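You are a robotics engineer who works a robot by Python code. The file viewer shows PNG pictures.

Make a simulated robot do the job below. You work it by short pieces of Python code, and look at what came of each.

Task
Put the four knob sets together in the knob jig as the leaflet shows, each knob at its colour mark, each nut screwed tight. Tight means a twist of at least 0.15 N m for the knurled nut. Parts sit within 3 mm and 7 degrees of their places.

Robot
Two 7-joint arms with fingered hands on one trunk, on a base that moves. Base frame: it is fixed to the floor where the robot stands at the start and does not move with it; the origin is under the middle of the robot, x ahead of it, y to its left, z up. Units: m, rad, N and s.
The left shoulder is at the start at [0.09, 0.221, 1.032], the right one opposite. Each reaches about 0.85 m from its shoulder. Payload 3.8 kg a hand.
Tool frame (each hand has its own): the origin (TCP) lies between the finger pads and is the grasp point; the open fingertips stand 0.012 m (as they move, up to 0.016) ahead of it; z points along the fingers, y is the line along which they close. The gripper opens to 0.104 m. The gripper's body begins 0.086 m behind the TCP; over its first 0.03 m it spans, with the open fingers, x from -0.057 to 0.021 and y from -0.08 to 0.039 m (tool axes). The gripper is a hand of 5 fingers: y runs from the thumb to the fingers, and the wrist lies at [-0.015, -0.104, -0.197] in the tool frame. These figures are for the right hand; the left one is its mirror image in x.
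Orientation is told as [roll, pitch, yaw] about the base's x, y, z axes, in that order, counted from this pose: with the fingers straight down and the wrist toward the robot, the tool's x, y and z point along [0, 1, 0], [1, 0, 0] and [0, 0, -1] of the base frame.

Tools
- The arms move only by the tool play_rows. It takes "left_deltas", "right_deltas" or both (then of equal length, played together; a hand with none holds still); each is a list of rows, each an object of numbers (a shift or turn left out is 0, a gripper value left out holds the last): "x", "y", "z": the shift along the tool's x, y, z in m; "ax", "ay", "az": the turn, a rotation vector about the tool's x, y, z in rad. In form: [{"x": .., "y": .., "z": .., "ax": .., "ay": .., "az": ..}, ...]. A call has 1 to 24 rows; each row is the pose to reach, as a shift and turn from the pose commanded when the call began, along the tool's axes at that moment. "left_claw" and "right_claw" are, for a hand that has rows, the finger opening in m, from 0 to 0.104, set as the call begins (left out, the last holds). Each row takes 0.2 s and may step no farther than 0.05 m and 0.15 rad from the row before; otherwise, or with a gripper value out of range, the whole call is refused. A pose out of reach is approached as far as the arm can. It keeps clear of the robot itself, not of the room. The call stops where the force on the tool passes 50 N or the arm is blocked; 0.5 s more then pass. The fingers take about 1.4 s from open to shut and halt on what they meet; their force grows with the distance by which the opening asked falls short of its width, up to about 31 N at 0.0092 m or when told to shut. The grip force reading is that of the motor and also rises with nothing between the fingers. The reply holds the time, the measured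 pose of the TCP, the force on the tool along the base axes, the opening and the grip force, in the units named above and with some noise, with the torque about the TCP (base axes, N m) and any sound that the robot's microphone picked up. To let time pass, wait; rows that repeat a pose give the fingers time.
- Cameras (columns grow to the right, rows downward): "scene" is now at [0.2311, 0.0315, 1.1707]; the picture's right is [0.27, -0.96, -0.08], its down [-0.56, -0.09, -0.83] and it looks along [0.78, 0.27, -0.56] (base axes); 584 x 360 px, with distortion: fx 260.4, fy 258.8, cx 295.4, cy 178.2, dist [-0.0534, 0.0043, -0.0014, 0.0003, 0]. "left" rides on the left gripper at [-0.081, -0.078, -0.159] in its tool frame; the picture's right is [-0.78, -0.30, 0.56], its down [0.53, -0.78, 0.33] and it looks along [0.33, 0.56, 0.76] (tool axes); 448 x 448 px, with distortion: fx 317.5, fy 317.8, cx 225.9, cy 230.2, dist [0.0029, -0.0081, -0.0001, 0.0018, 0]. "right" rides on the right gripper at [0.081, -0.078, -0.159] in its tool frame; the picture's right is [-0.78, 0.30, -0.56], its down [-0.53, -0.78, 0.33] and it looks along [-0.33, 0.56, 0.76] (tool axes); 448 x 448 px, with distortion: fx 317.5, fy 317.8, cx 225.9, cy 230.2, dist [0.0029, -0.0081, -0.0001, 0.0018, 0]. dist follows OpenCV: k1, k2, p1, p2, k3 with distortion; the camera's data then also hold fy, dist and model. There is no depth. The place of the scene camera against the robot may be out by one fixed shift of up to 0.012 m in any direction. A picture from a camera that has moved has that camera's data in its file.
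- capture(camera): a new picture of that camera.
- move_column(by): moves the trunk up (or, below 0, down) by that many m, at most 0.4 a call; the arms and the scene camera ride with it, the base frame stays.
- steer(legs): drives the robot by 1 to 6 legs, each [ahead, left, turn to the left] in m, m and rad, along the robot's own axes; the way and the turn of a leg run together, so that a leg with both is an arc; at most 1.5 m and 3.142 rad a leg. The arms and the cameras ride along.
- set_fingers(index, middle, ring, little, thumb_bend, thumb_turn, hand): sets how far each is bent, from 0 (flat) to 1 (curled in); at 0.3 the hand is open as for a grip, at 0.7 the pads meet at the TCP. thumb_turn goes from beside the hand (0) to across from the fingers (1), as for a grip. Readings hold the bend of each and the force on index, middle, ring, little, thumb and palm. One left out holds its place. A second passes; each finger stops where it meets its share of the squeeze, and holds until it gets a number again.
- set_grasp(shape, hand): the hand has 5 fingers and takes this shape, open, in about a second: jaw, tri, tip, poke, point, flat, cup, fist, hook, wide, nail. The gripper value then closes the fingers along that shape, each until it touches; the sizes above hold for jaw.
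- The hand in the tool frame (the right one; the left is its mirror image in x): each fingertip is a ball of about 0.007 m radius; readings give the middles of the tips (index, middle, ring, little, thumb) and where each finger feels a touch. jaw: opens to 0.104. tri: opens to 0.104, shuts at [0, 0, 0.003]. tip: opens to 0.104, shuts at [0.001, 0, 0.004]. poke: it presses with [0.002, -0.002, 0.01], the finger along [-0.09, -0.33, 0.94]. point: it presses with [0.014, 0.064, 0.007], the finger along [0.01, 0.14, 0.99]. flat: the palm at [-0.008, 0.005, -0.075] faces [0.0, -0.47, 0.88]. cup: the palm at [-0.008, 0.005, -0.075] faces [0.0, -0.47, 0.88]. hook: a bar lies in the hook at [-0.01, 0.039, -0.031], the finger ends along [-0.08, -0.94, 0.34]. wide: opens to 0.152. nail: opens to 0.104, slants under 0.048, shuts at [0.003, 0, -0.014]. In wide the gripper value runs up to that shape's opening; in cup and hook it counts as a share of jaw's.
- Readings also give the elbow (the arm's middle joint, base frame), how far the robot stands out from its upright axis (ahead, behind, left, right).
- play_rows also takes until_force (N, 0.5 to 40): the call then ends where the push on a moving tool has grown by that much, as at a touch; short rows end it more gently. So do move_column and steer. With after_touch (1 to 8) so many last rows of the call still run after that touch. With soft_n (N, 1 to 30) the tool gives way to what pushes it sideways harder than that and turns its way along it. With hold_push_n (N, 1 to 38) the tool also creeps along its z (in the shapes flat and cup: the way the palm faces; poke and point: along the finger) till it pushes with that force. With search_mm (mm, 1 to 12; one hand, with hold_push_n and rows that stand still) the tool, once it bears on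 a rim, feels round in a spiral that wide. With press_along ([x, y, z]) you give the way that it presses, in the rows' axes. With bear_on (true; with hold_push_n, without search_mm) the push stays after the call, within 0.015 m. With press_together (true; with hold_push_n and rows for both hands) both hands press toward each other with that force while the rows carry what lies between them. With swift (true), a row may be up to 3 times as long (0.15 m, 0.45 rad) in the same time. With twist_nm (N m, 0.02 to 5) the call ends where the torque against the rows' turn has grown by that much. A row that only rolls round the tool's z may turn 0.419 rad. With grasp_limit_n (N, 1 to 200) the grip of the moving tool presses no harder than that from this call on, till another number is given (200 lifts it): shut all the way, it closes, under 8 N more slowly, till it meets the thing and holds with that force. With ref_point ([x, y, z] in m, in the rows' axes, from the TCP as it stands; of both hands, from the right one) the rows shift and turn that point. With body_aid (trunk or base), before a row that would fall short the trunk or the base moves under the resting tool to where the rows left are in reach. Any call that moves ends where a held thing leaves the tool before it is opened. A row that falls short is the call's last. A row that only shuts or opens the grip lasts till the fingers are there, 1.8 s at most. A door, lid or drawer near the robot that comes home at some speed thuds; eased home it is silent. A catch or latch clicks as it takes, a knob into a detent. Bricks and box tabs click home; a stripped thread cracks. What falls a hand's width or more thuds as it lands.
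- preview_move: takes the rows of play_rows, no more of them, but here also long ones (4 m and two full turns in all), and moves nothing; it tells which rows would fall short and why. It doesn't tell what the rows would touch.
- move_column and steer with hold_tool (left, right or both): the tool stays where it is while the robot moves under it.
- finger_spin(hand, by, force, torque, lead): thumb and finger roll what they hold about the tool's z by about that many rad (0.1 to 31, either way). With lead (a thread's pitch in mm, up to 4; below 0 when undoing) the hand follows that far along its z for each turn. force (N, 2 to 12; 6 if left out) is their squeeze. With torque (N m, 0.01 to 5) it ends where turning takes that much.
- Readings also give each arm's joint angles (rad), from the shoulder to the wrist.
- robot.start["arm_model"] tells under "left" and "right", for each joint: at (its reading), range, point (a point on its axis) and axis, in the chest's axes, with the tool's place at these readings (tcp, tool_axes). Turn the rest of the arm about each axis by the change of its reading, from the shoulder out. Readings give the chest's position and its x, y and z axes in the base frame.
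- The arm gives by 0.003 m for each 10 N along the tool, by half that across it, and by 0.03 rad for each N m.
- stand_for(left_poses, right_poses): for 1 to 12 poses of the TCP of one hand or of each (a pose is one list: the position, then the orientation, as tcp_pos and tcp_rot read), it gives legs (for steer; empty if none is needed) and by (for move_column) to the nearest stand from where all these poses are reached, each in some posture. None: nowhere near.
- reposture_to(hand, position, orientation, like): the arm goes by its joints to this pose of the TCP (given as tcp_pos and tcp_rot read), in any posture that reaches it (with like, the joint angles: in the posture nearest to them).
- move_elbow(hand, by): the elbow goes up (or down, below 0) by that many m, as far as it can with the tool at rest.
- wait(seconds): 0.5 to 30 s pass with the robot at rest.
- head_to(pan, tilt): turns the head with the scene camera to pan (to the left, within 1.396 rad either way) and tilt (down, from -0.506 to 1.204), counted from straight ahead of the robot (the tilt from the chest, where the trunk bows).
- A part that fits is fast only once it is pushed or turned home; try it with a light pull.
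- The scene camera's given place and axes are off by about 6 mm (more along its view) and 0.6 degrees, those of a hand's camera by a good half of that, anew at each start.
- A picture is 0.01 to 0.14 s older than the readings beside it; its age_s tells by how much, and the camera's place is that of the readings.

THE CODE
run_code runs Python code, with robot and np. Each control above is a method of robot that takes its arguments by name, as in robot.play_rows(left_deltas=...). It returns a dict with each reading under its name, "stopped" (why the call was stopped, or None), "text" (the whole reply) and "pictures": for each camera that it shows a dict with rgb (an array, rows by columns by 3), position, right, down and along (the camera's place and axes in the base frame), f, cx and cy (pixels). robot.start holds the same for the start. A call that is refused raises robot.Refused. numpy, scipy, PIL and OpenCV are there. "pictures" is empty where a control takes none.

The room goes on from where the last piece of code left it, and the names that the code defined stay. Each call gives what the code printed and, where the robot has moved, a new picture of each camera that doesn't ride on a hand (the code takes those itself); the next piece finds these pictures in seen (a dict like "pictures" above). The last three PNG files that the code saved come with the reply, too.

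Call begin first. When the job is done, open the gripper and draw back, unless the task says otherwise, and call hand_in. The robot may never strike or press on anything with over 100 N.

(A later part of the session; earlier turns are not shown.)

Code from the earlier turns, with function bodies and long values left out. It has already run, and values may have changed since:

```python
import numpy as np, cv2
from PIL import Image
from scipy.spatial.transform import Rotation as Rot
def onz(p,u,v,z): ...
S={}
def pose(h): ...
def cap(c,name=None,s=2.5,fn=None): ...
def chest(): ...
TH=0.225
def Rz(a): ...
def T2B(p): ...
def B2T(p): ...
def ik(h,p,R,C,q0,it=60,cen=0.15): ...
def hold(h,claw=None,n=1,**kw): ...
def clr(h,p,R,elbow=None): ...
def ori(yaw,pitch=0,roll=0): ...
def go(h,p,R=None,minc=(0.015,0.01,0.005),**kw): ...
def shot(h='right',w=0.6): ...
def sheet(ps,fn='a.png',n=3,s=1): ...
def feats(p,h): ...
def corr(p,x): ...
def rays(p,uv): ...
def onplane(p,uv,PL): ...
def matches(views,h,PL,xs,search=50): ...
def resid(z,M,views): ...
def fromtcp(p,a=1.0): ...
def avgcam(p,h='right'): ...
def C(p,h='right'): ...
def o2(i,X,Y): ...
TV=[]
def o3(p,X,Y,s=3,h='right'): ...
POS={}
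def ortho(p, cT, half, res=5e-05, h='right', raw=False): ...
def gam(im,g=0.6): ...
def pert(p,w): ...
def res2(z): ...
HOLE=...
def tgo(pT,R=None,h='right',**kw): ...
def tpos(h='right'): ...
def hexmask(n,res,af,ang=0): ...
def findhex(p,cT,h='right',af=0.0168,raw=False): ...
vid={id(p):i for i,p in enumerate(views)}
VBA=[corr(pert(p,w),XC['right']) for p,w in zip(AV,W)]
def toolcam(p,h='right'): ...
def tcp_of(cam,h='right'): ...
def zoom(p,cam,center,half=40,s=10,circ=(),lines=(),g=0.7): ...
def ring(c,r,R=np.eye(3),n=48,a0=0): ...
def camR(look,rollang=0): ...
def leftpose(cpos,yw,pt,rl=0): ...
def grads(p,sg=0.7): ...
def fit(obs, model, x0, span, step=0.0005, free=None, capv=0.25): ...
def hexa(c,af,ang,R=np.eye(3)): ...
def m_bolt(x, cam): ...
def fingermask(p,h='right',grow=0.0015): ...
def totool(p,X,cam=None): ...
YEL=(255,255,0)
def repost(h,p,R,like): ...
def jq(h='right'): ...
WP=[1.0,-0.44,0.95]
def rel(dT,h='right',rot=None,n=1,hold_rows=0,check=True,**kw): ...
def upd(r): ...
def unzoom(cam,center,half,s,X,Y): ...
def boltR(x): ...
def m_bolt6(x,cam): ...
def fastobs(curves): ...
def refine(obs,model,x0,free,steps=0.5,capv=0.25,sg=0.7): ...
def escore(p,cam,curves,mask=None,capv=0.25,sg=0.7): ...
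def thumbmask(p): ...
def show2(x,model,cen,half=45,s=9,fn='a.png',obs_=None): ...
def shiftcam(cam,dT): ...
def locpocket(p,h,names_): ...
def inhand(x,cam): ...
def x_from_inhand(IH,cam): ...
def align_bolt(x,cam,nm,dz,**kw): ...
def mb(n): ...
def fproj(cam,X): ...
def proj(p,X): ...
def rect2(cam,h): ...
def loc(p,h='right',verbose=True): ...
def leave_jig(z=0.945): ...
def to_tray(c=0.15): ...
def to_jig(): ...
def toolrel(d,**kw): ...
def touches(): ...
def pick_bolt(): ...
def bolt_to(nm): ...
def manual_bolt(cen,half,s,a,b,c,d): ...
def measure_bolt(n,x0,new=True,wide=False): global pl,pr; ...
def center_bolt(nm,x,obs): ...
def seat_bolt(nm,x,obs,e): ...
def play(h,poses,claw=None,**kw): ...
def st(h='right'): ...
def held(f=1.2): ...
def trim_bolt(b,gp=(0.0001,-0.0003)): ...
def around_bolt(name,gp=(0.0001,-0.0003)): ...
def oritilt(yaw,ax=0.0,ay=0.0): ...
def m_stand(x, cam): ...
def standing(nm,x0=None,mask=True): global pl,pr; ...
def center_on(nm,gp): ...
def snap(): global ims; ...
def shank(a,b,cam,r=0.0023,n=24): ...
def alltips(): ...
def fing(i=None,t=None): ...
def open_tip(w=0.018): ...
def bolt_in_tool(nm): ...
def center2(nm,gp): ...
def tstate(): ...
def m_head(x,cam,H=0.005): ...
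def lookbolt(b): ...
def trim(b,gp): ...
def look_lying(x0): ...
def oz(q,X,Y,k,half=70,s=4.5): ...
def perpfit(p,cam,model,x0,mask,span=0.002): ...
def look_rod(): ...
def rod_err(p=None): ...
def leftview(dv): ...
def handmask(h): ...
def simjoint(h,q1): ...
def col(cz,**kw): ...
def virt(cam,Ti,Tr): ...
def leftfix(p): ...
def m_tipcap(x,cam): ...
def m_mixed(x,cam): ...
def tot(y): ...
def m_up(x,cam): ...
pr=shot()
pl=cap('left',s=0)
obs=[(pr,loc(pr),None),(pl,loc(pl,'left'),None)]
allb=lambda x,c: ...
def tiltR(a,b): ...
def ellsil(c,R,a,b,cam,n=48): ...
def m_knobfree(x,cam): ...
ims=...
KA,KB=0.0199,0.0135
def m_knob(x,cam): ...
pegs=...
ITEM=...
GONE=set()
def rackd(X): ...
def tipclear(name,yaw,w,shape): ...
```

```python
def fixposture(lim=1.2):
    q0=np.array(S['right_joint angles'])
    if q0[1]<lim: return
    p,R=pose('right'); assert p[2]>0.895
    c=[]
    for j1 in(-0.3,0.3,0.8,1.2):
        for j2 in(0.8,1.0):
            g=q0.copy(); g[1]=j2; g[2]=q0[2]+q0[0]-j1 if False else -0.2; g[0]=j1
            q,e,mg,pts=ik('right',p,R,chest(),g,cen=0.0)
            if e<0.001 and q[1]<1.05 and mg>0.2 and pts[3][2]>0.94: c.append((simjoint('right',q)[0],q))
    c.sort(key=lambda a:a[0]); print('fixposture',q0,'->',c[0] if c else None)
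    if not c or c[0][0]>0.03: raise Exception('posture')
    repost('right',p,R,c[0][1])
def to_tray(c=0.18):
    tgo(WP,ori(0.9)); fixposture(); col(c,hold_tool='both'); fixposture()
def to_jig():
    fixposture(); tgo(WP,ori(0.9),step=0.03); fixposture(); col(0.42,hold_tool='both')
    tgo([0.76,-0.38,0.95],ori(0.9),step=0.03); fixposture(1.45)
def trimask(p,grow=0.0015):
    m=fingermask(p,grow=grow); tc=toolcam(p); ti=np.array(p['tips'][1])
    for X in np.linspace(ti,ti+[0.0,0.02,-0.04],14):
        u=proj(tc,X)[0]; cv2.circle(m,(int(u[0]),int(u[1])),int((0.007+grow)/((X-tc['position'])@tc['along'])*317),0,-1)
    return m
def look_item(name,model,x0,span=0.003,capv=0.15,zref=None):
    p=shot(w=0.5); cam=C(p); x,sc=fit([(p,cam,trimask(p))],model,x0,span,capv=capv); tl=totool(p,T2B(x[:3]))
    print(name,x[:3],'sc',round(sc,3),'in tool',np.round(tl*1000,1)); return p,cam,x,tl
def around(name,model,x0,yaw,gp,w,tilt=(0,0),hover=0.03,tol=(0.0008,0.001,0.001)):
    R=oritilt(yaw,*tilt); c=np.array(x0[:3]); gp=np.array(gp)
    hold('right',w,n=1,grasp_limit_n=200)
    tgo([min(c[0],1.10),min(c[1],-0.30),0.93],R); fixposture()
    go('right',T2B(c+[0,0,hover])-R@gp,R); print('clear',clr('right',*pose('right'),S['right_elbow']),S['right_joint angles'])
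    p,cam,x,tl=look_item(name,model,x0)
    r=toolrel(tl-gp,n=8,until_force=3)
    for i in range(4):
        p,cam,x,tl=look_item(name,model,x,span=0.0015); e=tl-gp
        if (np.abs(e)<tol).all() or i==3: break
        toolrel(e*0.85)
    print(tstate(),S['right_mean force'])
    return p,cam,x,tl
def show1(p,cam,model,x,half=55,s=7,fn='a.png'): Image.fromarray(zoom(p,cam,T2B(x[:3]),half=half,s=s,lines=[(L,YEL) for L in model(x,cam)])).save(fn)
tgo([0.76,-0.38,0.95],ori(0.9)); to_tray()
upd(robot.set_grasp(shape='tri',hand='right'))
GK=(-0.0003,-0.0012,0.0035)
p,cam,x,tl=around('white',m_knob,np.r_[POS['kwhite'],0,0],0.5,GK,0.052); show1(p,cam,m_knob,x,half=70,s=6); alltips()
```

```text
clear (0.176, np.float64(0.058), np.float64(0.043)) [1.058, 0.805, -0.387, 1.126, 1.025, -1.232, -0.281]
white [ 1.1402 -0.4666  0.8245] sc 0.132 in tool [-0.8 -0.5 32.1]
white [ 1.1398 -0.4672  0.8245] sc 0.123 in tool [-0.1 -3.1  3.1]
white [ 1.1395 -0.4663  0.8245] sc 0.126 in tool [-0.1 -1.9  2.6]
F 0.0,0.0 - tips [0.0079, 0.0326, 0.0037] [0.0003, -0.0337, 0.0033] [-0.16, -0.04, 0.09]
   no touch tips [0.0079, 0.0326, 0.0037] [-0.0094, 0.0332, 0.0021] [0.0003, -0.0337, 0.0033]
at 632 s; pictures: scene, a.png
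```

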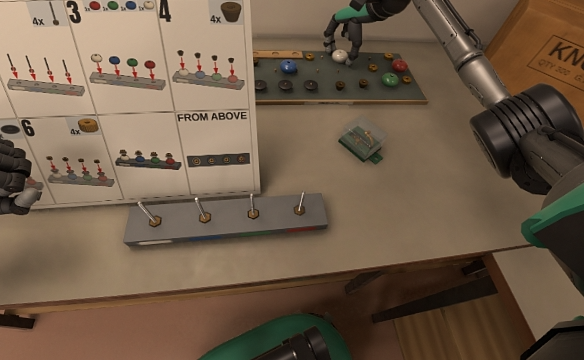

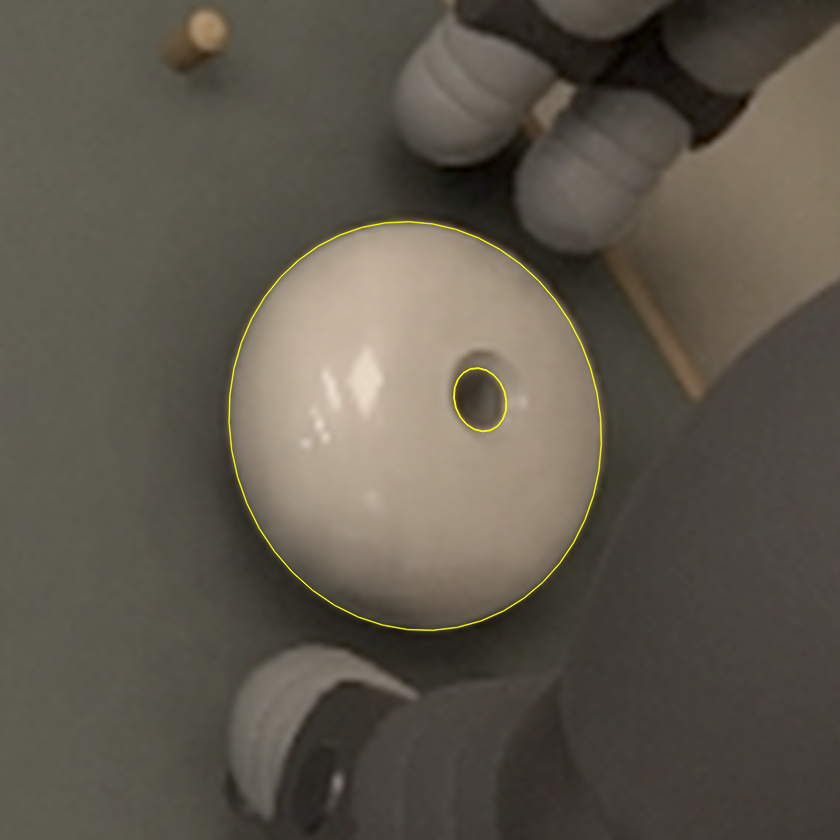

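```python
GK=(-0.0003,0.0003,0.0033)
toolrel([0,-0.0022,-0.0003])
def held(f=0.8):
    F=S['right_finger forces']
    if min(F[0]+F[1],F[4])<f: st(); raise Exception('not held')
def grip_lift(lim=5,up=0.09):
    hold('right',0.0,n=1,grasp_limit_n=lim); hold('right',n=2); print(S['right_finger forces'],S['right_width']); alltips(); held()
    rel([0,0,0.010],n=4); held(); rel([0,0,up],n=6); held(); alltips()
grip_lift()
pk=shot()
to_jig(); held()
tgo([*HOLE['white'][:2],0.945],ori(0.9),step=0.03); tgo([*HOLE['white'][:2],0.912],ori(0.9),step=0.015); held(); alltips(); print(S['right_finger forces'])
def stereo():
    pr=shot(w=0.5); pl=cap('left',s=0); return [(pr,loc(pr,verbose=False),trimask(pr,0.001)),(pl,loc(pl,'left',verbose=False),None)]
def fit_held(obs,model,x0,free=(0,1,2,3,4),sig=(.001,.001,.001,.001,.001),n=250,capv=0.15):
    rng=np.random.default_rng(0); c=[]; x0=np.array(x0,float); free=list(free)
    for k in range(n):
        y=x0.copy(); y[free]+=rng.normal(size=len(free))*np.array(sig)[:len(free)]*(k>0); c.append((sum(escore(p,cc,model(y,cc),m,capv,0.8) for p,cc,m in obs),y))
    c.sort(key=lambda a:-a[0]); res=[refine(obs,model,y,free,capv=capv) for _,y in c[:3]]
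    return max(res,key=lambda r:r[1])
obs=stereo(); t,R=tcp_of(obs[0][1])
x,sc=fit_held(obs,m_knob,np.r_[B2T(t+R@np.array(GK)),0,0],sig=(.001,.001,.001,.003,.003)); print(x[:3]-HOLE['white'],x[3:]*12,sc,R.T@(T2B(x[:3])-t))
show2(x,lambda x,c:m_knob(x,c)+m_up(HOLE['white'],c),T2B(x[:3])-[0,0,0.012],half=60,s=7)
```

```text
[1.9, 2.5, 0.0, 0.1, 4.5, 0.1] 0.0332
   right_touch: [[0.0056, 0.0177, 0.0041], [-0.0065, 0.0171, 0.0037], -, -, [0.0003, -0.0189, 0.0031]] tips [0.0087, 0.0218, 0.0036] [-0.0087, 0.0236, 0.0045] [0.0011, -0.0248, 0.0028]
   right_touch: [[0.006, 0.0163, 0.004], [-0.0067, 0.0168, 0.0039], -, -, [-0.0004, -0.0193, 0.0029]] tips [0.0087, 0.0218, 0.0036] [-0.0087, 0.0236, 0.0045] [0.0011, -0.0248, 0.0028]
   right_touch: [[0.0064, 0.0166, 0.0043], [-0.008, 0.0173, 0.0037], -, -, [0.0002, -0.0187, 0.0033]] tips [0.0078, 0.0209, 0.004] [-0.0087, 0.0236, 0.0045] [0.0004, -0.0256, 0.0035]
[2.0, 2.6, 0.1, 0.1, 4.7, 0.2]
[-0.0005 -0.0015  0.0852] [-0.0279  0.0305] 0.07694503832629135 [-0.0017 -0.0014  0.0054]
at 650 s; pictures: scene, a.png
```

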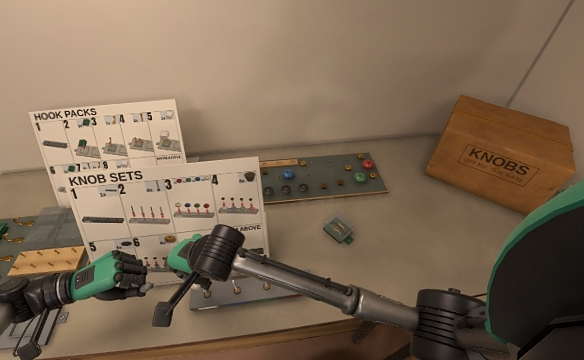

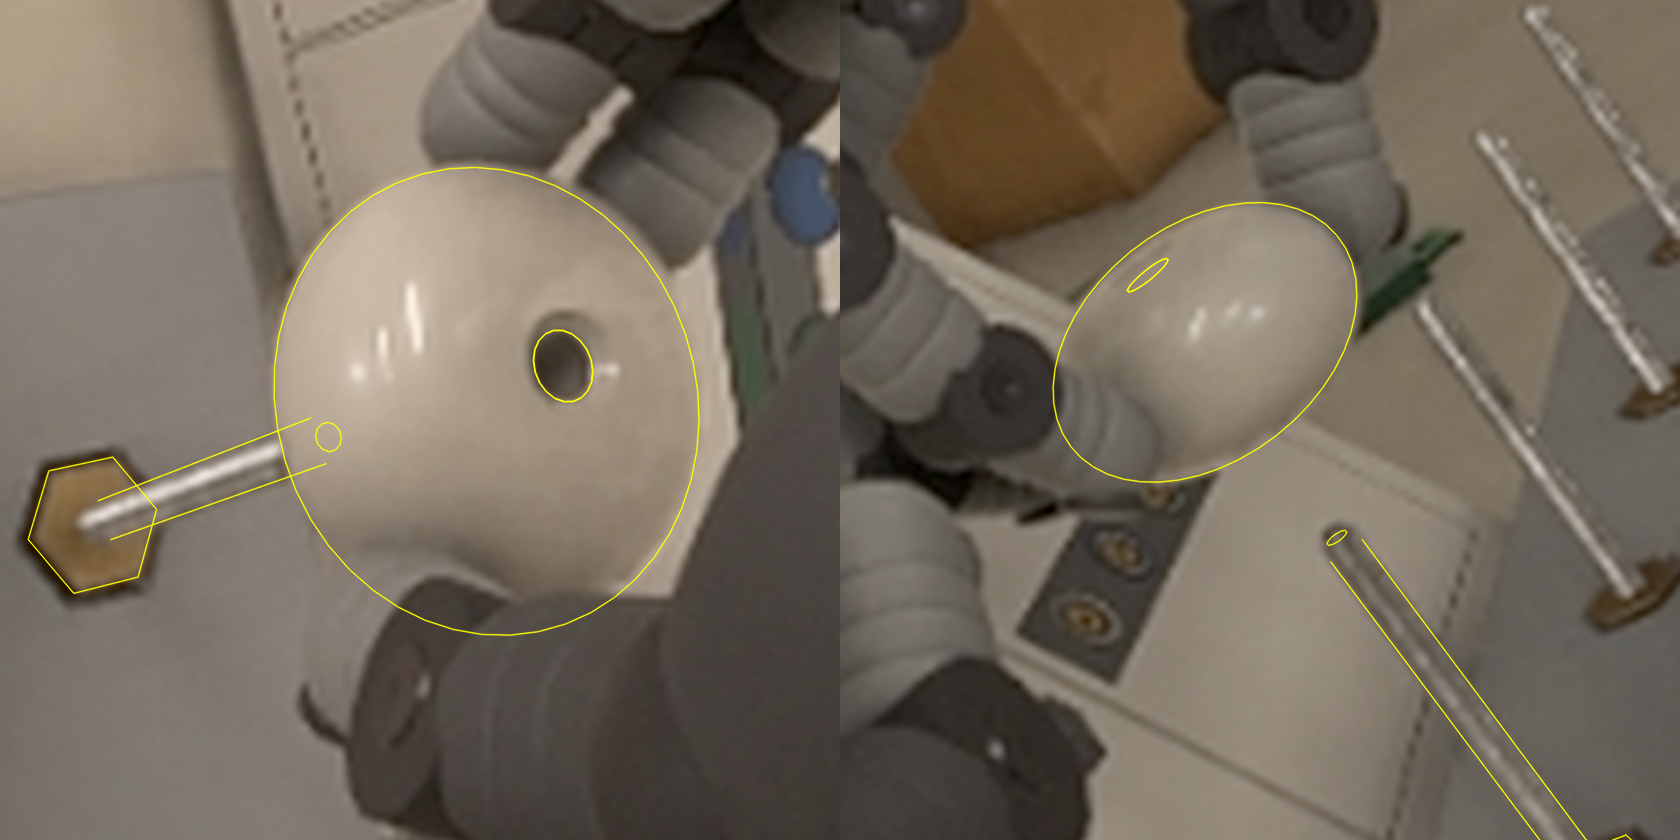

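```python
ZTIP=0.877
def xfrom(IH,cam,sc_):
    t,R=tcp_of(cam); c=B2T(t+R@IH[0]); ax=B2T(R@IH[1]); return np.r_[c,-ax[1]/sc_,ax[0]/sc_]
def toIH(x,cam,sc_):
    t,R=tcp_of(cam); return R.T@(T2B(x[:3])-t),R.T@tiltR(x[3]*sc_,x[4]*sc_)[:,2]
def align(x,cam,target,sc_,below,gain=1.0,**kw):
    # bring the point 'below' under x along its axis to target, and level the part
    t,R=tcp_of(cam); Rp=tiltR(x[3]*sc_,x[4]*sc_); D=Rot.from_rotvec(T2B([-x[3]*sc_*gain,-x[4]*sc_*gain,0])).as_matrix()
    b=T2B(x[:3])-Rp[:,2]*below; tn=T2B(target)+D@(t-b)
    return rel(B2T(tn-t),rot=B2T(Rot.from_matrix(D).as_rotvec()),**kw)
def center_part(model,x,obs,tip,sc_,below,gap=0.003,tol=0.0006,free=(0,1,2,3,4),nmax=5,capv=0.15):
    IHs_=[toIH(x,obs[0][1],sc_)]
    for it in range(nmax):
        IH=(np.mean([i[0] for i in IHs_],0),np.mean([i[1] for i in IHs_],0)); x=xfrom(IH,obs[0][1],sc_)
        align(x,obs[0][1],tip+[0,0,gap],sc_,below,gain=1.0 if it<2 else 0.0,n=3); held()
        obs=stereo(); x,sc=fit_held(obs,model,xfrom(IH,obs[0][1],sc_),free,sig=(.0004,.0004,.0004,.001,.001),n=40,capv=capv); IHs_.append(toIH(x,obs[0][1],sc_))
        e=B2T(T2B(x[:3])-tiltR(x[3]*sc_,x[4]*sc_)[:,2]*below)-tip
        print('mouth - tip mm',np.round(e*1000,1),'tilt',np.round(x[3:5]*sc_,3),'sc',round(sc,3),'in tool',np.round(IHs_[-1][0]*1000,1))
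        if np.abs(e[:2]).max()<tol and it>0: break
    return x,obs,e
def tipof(nm,obs):
    y,sc=refine([(p,c,m) for p,c,m in obs],lambda y,c:shank(T2B(y[:3])-[0,0,0.016],T2B(y[:3])-[0,0,0.002],c,n=12)+[ring(T2B(y[:3]),0.0014,n=12)],np.r_[HOLE[nm][:2],ZTIP],[0,1],steps=0.3); return y
tip=np.r_[HOLE['white'][:2],ZTIP]
x,obs,e=center_part(m_knob,x,obs,tip,12,0.013)
show2(x,lambda x,c:m_knob(x,c)+m_up(HOLE['white'],c),T2B(x[:3])-[0,0,0.012],half=55,s=6)
assert np.abs(e[:2]).max()<0.001
r=rel([-e[0],-e[1],-e[2]-0.012],n=10,until_force=2.5); st()
obs=stereo(); show2(x,lambda x,c:m_up(HOLE['white'],c),T2B(x[:3])-[0,0,0.025],half=55,s=6,fn='b.png'); print(S['right_mean force'])
```

```text
mouth - tip mm [-0.7  0.6  3.5] tilt [ 0.058 -0.007] sc 0.071 in tool [-1.3 -1.2  5. ]
mouth - tip mm [-0.3  0.9  2.4] tilt [0.037 0.005] sc 0.07 in tool [-1.5 -1.   5.3]
mouth - tip mm [ 0.1 -0.3  2.8] tilt [0.016 0.039] sc 0.066 in tool [-1.8 -0.9  5.5]
right T [ 0.7278 -0.0932  0.8837] rpy [-0.022 -0.024  0.903] F [-0.  -0.6 -0.5] M [0.01, 0.01, 0.01] w 0.0316 ff [2.1, 2.9, 0.1, 0.0, 4.9, 0.1]
[0.1, -0.21, -0.46]
at 657 s; pictures: scene, a.png, b.png
```

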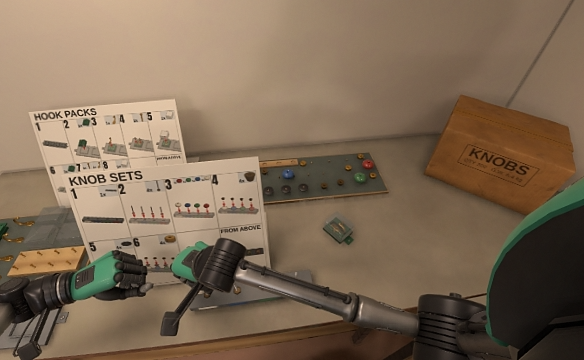

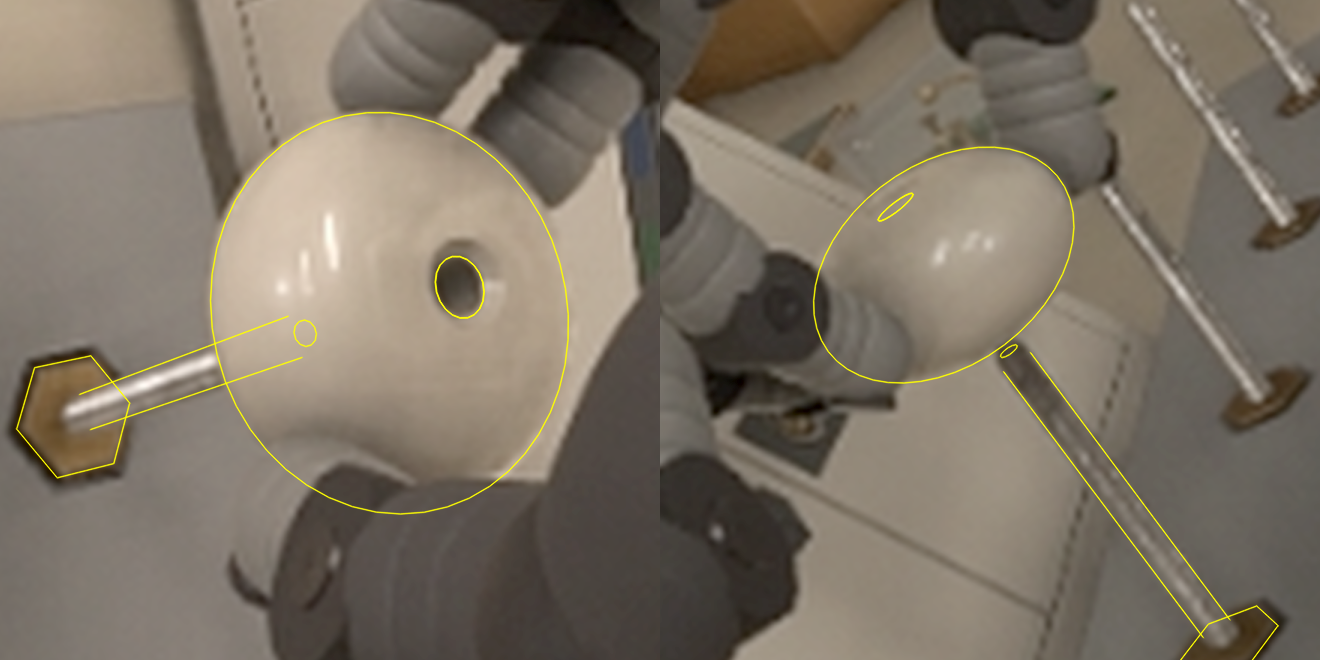

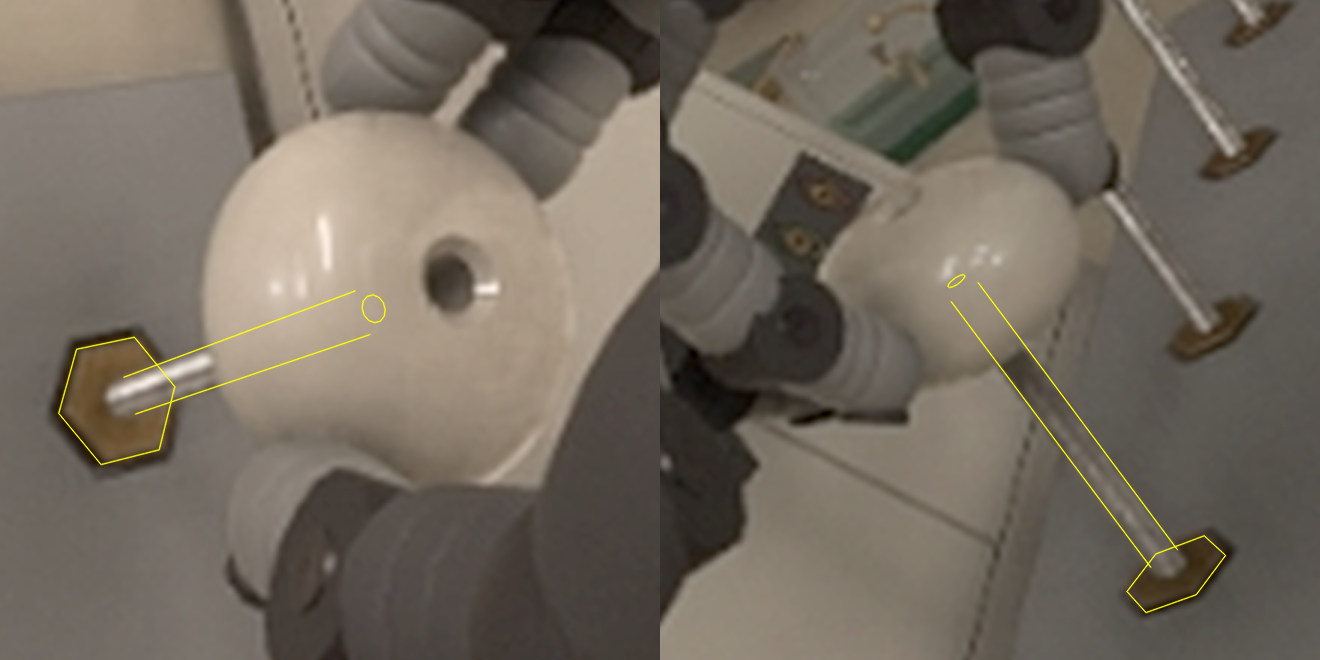

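```python
import inspect
r=robot.wait(seconds=0.5); upd(r)
print(r['text'])
```

```text
time_s: 657.6
left_tcp_pos: [0.7172, 0.1652, 0.9002]
left_tcp_rot: [0.002, -0.752, -1.077]
left_force: [0.3, -0.3, 0.5]
left_mean force: [0.4, 0.36, 0.02]
left_moment: [0.0, -0.03, -0.01]
left_width: 0.0
left_finger_force: 0.1
left_shape: fist
left_bend: [1.0, 1.0, 1.0, 1.0, 0.86, 0.85]
left_finger forces: [0.0, 0.0, 0.0, 0.0, 0.0, 0.0]
left_fingertips: [[-0.0053, -0.0054, -0.0583], [0.0092, -0.0077, -0.0571], [0.0249, -0.0086, -0.062], [0.0361, -0.0089, -0.0676], [-0.0203, 0.0183, -0.0196]]
left_joint angles: [0.538, 0.618, -0.887, 0.937, 2.419, -1.353, -2.037]
left_elbow: [0.3716, 0.2418, 1.1428]
right_tcp_pos: [0.7302, 0.0715, 0.8837]
right_tcp_rot: [-0.022, -0.024, 1.128]
right_force: [-0.4, -0.1, -0.8]
right_mean force: [0.04, -0.01, -0.68]
right_moment: [-0.01, -0.02, 0.01]
right_width: 0.0316
right_finger_force: 5.2
right_shape: tri
right_bend: [0.59, 0.58, 1.0, 1.0, 0.57, 1.0]
right_finger forces: [2.2, 2.9, 0.0, 0.0, 5.0, 0.1]
right_fingertips: [[0.009, 0.0214, 0.0045], [-0.0091, 0.0225, 0.0031], [-0.0252, -0.0051, -0.0639], [-0.037, -0.0063, -0.0691], [0.0006, -0.0249, 0.0027]]
right_touch: [[0.0061, 0.0176, 0.004], [-0.0082, 0.0179, 0.0046], -, -, [-0.001, -0.0194, 0.0028]]
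right_joint angles: [0.14, 0.239, -0.82, 1.785, 0.066, -1.058, 0.283]
right_elbow: [0.6199, -0.3531, 1.0631]
trunk travel left (down, up): [-0.42, 0.037]
robot x, y, heading: [0.4214, -0.159, 0.533]
stands out: [0.486, 0.381, 0.442, 0.351]
chest position: [0.3997, -0.1716, 1.3494]
chest axes: [[0.8637, 0.504, -0.0048], [-0.504, 0.8637, -0.0001], [0.0041, 0.0025, 1.0]]
head pan, tilt: [-0.45, 0.798]
at 658 s; pictures: scene
```

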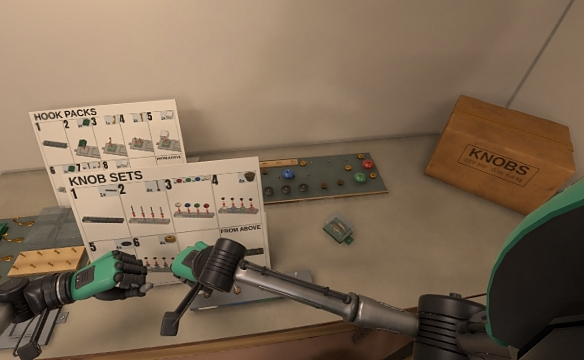

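```python
r=rel([0,0,-0.040],n=16,until_force=2.5); print(r['stopped'],tpos(),S['right_force'],S['right_finger forces'])
pl=cap('left',s=0); pr=shot(w=0.5)
from PIL import Image
im=np.hstack([pl['rgb'],pr['rgb']]); Image.fromarray(im).resize((1792,896),Image.LANCZOS).save('a.png')
```

```text
None [ 0.728  -0.0935  0.8433] [-0.7, 0.1, -0.6] [1.8, 2.8, 0.0, 0.0, 4.5, 0.0]
at 662 s; pictures: scene, a.png
```

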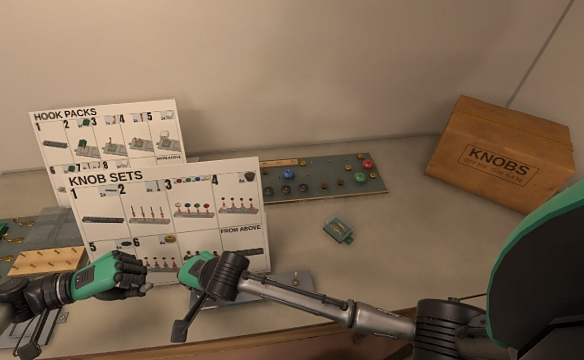

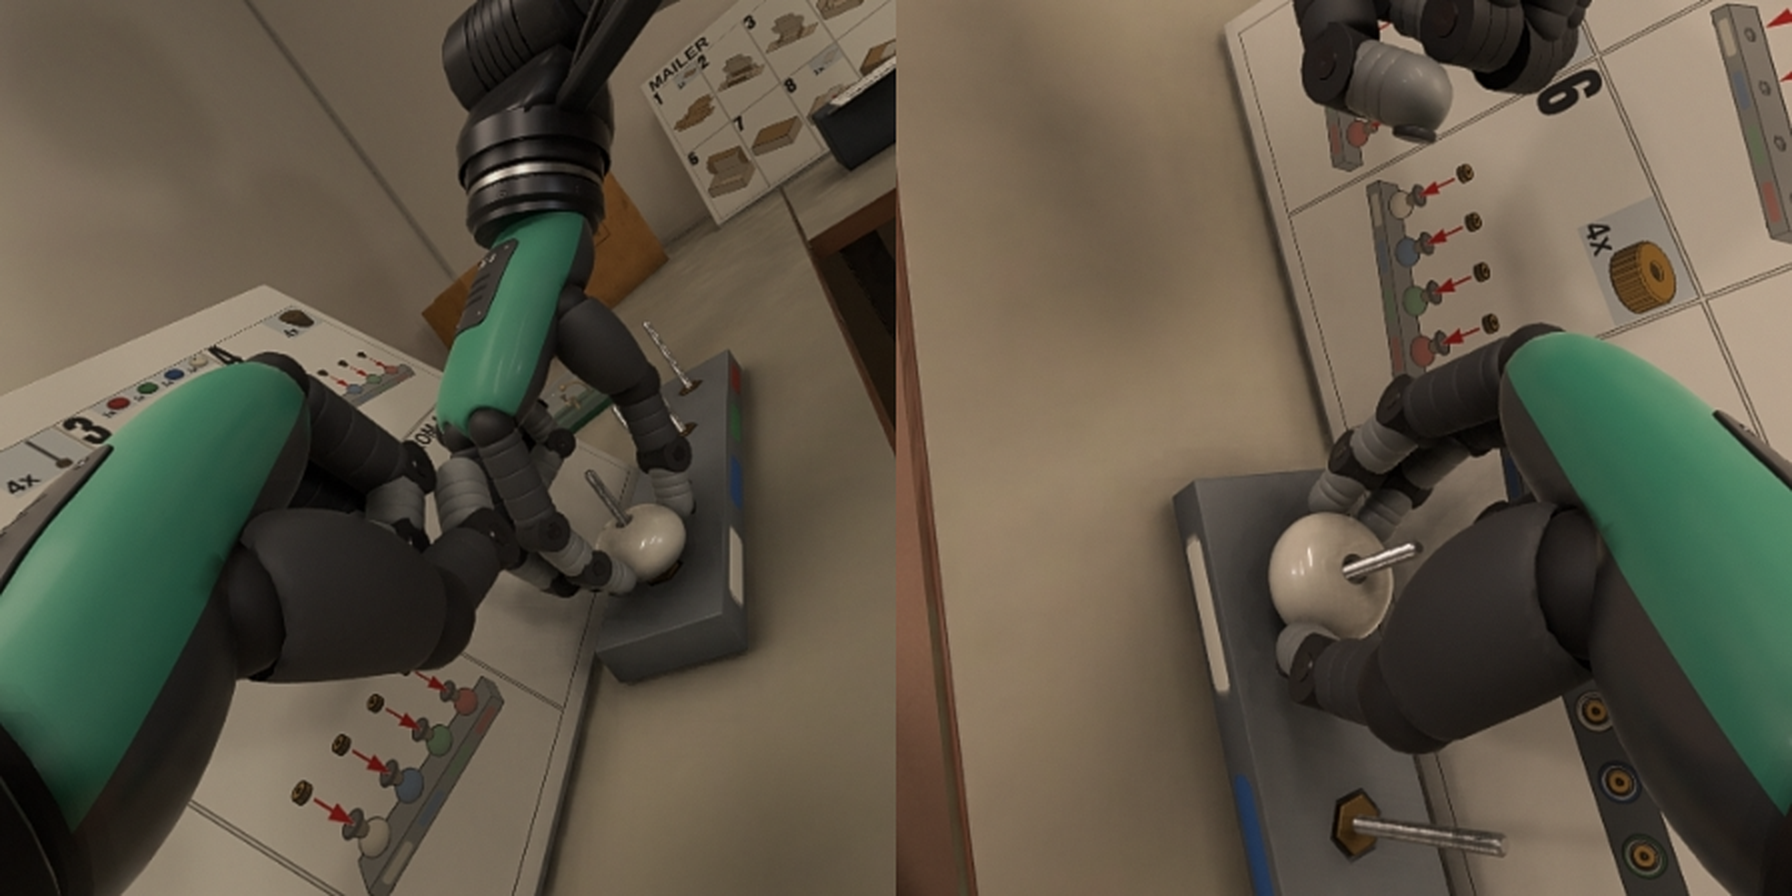

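```python
r=rel([0,0,-0.008],n=8,until_force=2.5); print(r['stopped'],tpos(),S['right_force'],S['right_finger forces'])
hold('right',0.052,grasp_limit_n=200); hold('right',n=2); print(S['right_finger forces'],S['right_width'])
rel([0,0,0.92-tpos()[2]],n=10,until_force=4); print(tpos())
GONE.add('kwhite')
pl=cap('left',s=0); pr=shot(w=0.5)
im=np.hstack([pl['rgb'],pr['rgb']]); Image.fromarray(im).resize((1792,896),Image.LANCZOS).save('a.png')
```

```text
> stopped in row 8 (right hand): the force on the tool changed by as much as was asked; the commanded pose now lies on the row's line, as far along as the tool got
stopped in row 8 (right hand): the force on the tool changed by as much as was asked; the commanded pose now lies on the row's line, as far along as the tool got [ 0.7275 -0.0921  0.8397] [0.1, -1.0, 0.7] [1.9, 2.9, 0.0, 0.0, 4.9, 0.1]
[0.0, 0.0, 0.0, 0.0, 0.0, 0.0] 0.0521
[ 0.7265 -0.0938  0.92  ]
at 670 s; pictures: scene, a.png
```

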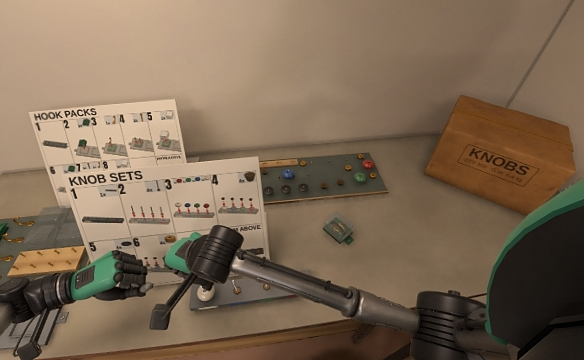

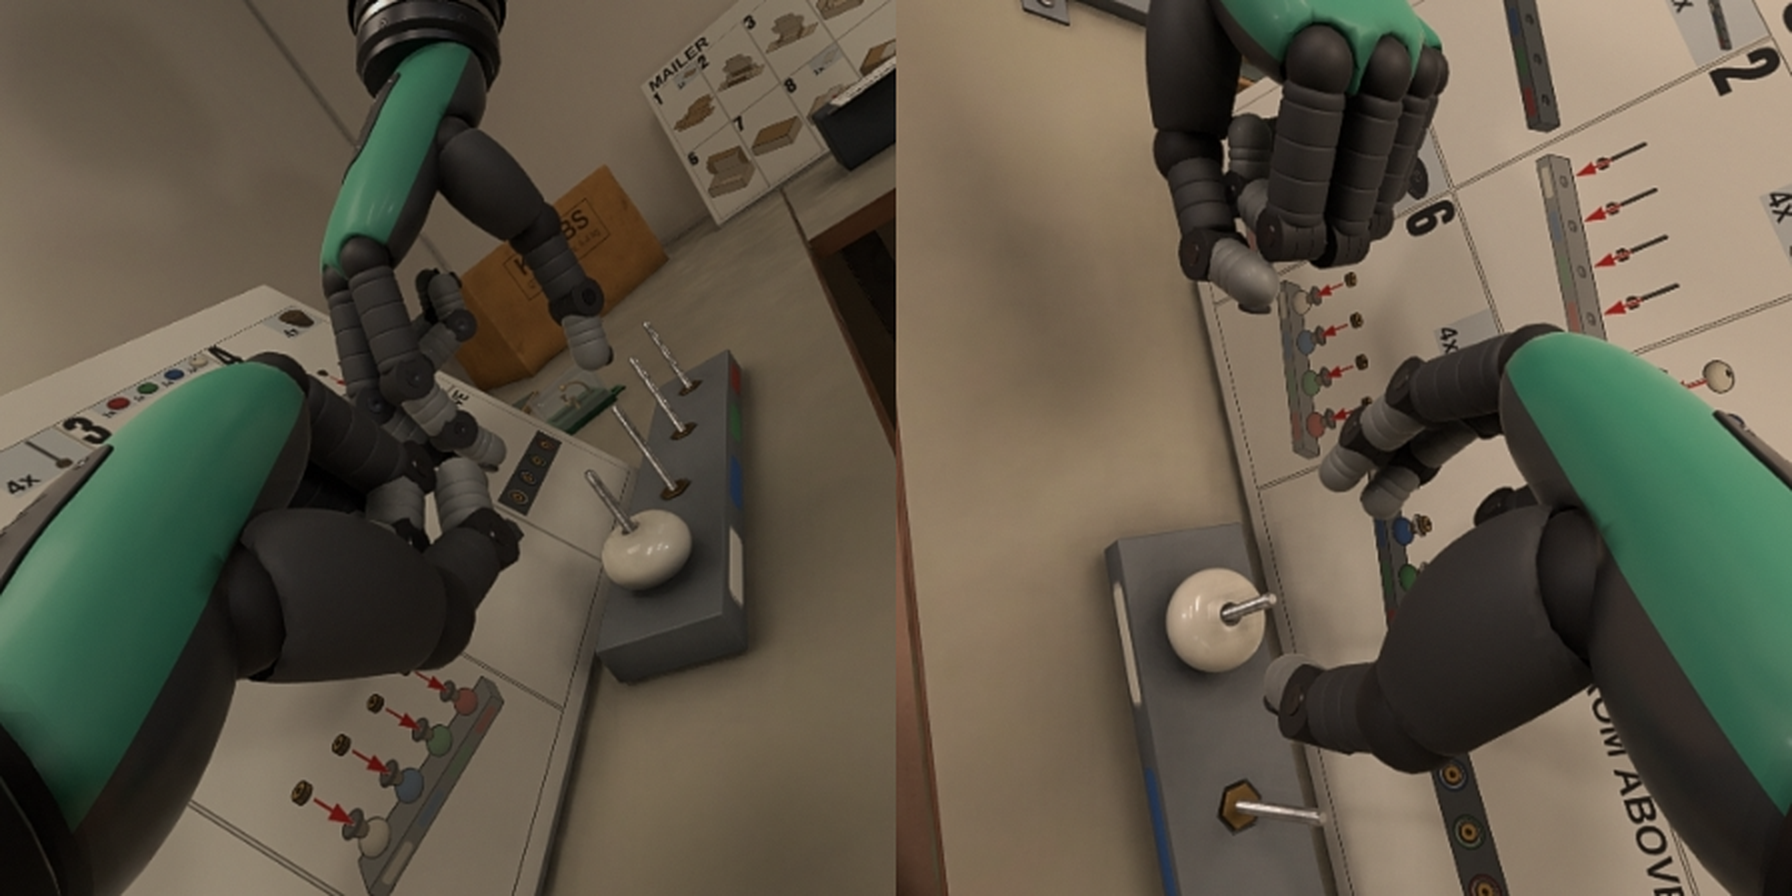

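```python
leave_jig(); to_tray()
print(tipclear('kblue',0.7,0.052,'tri'))
p,cam,x,tl=around('kblue',m_knob,np.r_[POS['kblue'][:3],0,0],0.7,GK,0.052)
show1(p,cam,m_knob,x)
```

```text
0.012662012799448084
clear (0.055, np.float64(0.102), np.float64(0.043)) [1.028, 0.724, -0.511, 1.379, 1.005, -1.253, -0.148]
kblue [ 1.0928 -0.333   0.8245] sc 0.108 in tool [ 0.8 -0.2 33. ]
kblue [ 1.0944 -0.3327  0.8245] sc 0.108 in tool [-1.5  0.5  4.1]
kblue [ 1.0933 -0.3329  0.8245] sc 0.113 in tool [ 0.3 -0.2  1.6]
kblue [ 1.0941 -0.333   0.8245] sc 0.112 in tool [-0.8  1.2  4.3]
F 0.0,0.1 - tips [0.0086, 0.0332, 0.0039] [0.0006, -0.0334, 0.0028] [0.16, -0.23, 0.1]
at 687 s; pictures: scene, a.png
```

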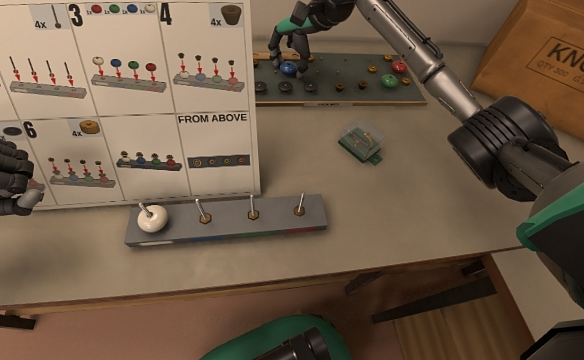

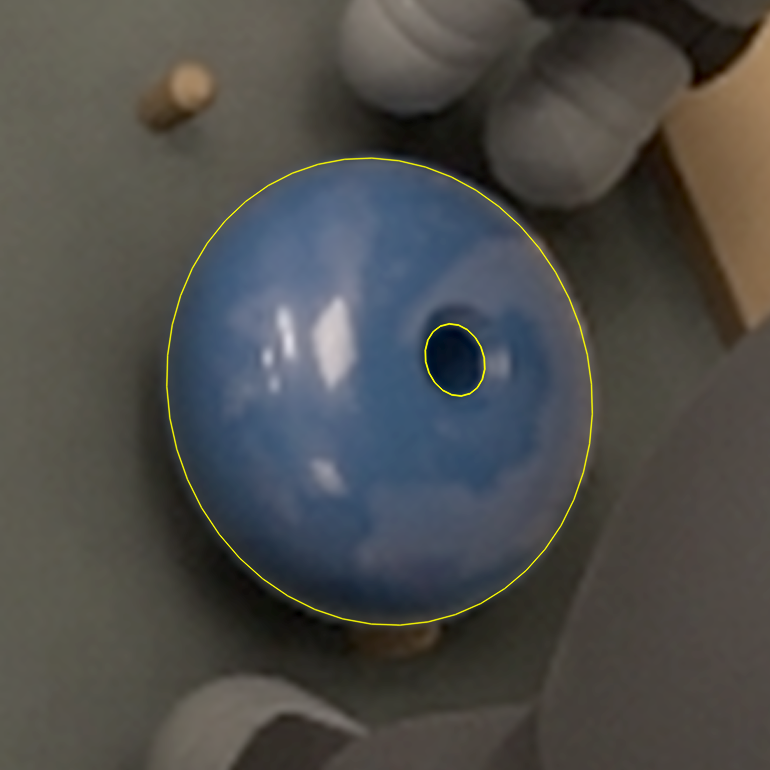

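```python
for g in pegs:
    q=totool(p,T2B([g[0],g[1],0.8185]))
    if np.linalg.norm(q[:2])<0.05: print(g,np.round(q*1000,1))
```

```text
[ 1.0913 -0.3016] [24.9 19.2 10.2]
[ 1.0896 -0.3528] [-13.1 -15.   10.2]
at 687 s; pictures: none, as the robot has not moved
```

```python
grip_lift(lim=5); GONE.add('kblue')
to_jig(); held()
k='blue'
tgo([*HOLE[k][:2],0.945],ori(0.9)); tgo([*HOLE[k][:2],0.912],ori(0.9)); held()
obs=stereo(); t,R=tcp_of(obs[0][1]); x,sc=fit_held(obs,m_knob,np.r_[B2T(t+R@GK),0,0],sig=(.001,.001,.001,.003,.003))
print(x,x[3:]*12,sc,toIH(x,obs[0][1],12))
show2(x,lambda x,c:m_knob(x,c)+m_up(HOLE[k],c),T2B(x[:3]-[0,0,0.01]),half=60,s=7)
```

```text
[2.6, 2.8, 0.1, 0.0, 3.6, 0.1] 0.0321
   right_touch: [[0.0078, 0.0171, 0.0042], [-0.0085, 0.0178, 0.0039], -, -, [-0.001, -0.0191, 0.0036]] tips [0.009, 0.022, 0.0042] [-0.0088, 0.0227, 0.0038] [-0.0003, -0.0254, 0.0032]
   right_touch: [[0.0065, 0.0172, 0.0041], [-0.0085, 0.0169, 0.0039], -, -, [-0.0007, -0.019, 0.003]] tips [0.0088, 0.021, 0.0038] [-0.0096, 0.0221, 0.0032] [-0.0003, -0.0254, 0.0032]
[ 0.727  -0.1681  0.9067  0.0004  0.0011] [0.0044 0.0134] 0.08930634198659083 (array([-0.0016, -0.0016,  0.0048]), array([-0.0079,  0.009 , -0.9999]))
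at 703 s; pictures: scene, a.png
```

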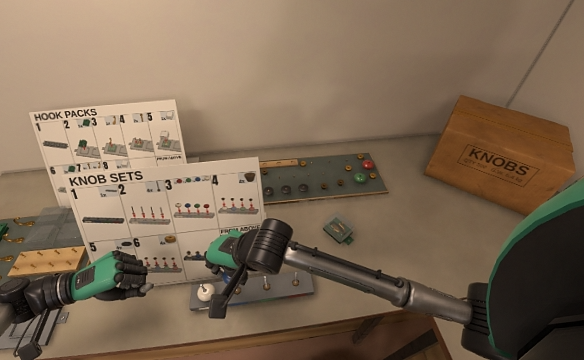

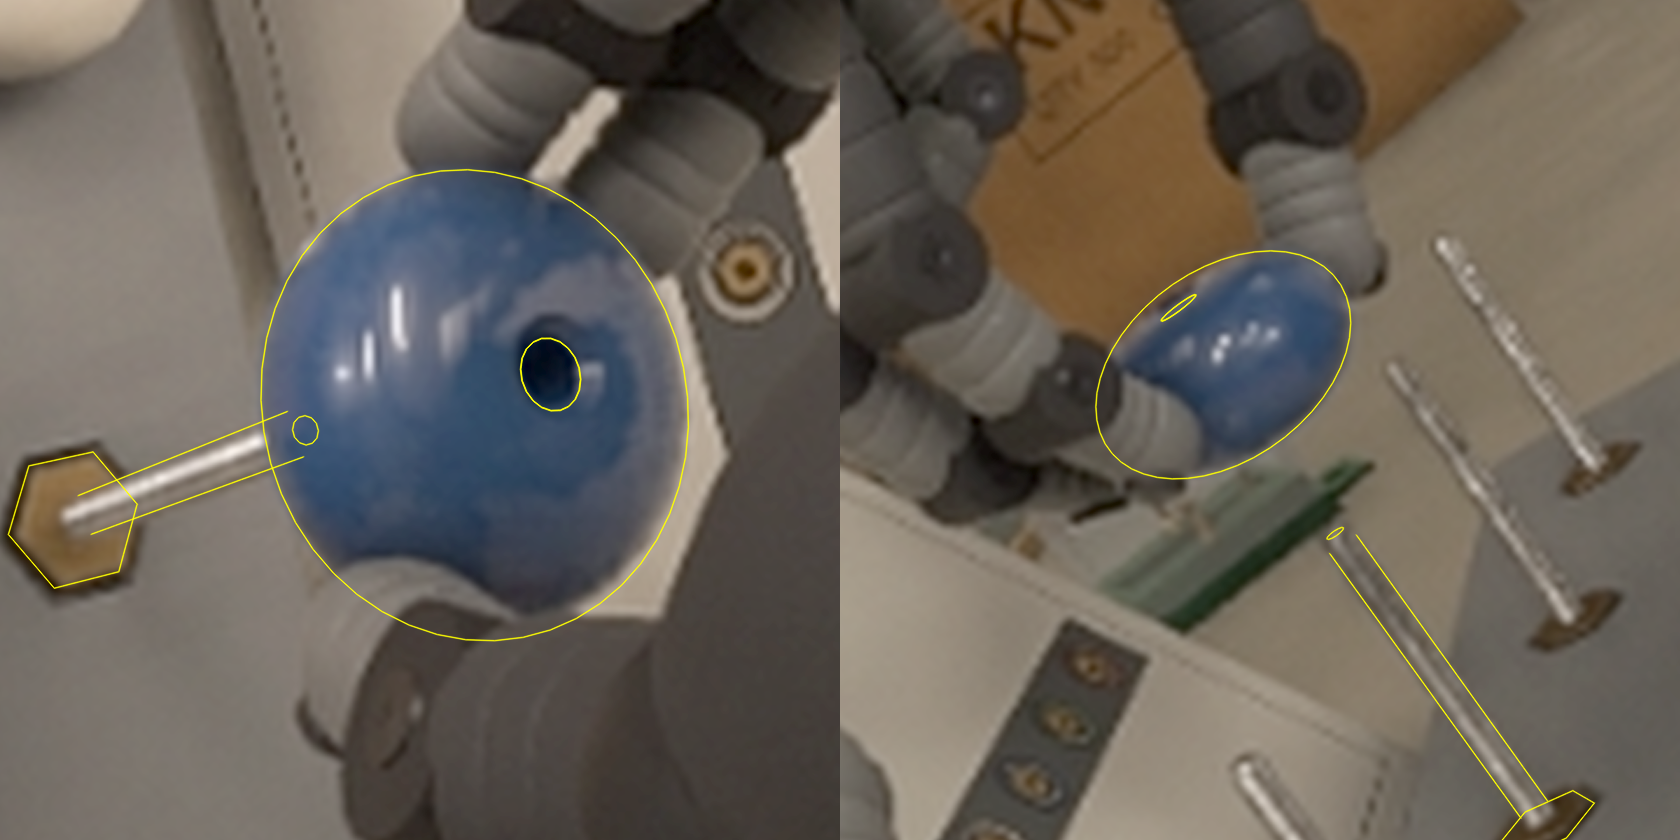

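```python
x,obs,e=center_part(m_knob,x,obs,np.r_[HOLE[k][:2],ZTIP],12,0.013)
r=rel([-e[0],-e[1],-e[2]-0.012],n=10,until_force=2.5); print(r['stopped'],tpos(),S['right_force'])
obs=stereo(); x2,sc=fit_held(obs,m_knob,x+np.r_[-e[0],-e[1],-e[2]-0.012,0,0],sig=(.0005,.0005,.0005,.001,.001),n=60); print(x2,x2[3:]*12,toIH(x2,obs[0][1],12))
show2(x2,lambda x,c:m_knob(x,c)+m_up(HOLE[k],c),T2B(x2[:3]-[0,0,0.02]),half=70,s=6)
```

```text
mouth - tip mm [-1.   0.2  2.1] tilt [-0.009  0.02 ] sc 0.084 in tool [-1.4 -1.   5.7]
mouth - tip mm [0.2 0.7 2.8] tilt [0.   0.01] sc 0.086 in tool [-1.5 -0.9  5.8]
mouth - tip mm [-0.2 -0.3  2.4] tilt [-0.02   0.025] sc 0.086 in tool [-1.5 -1.3  5.4]
None [ 0.7273 -0.1638  0.8836] [-0.3, 0.1, -1.1]
[ 0.7277 -0.1645  0.8788 -0.0016 -0.0022] [-0.0198 -0.0262] (array([-0.0015, -0.0009,  0.0052]), array([ 0.0164,  0.0165, -0.9997]))
at 711 s; pictures: scene, a.png
```

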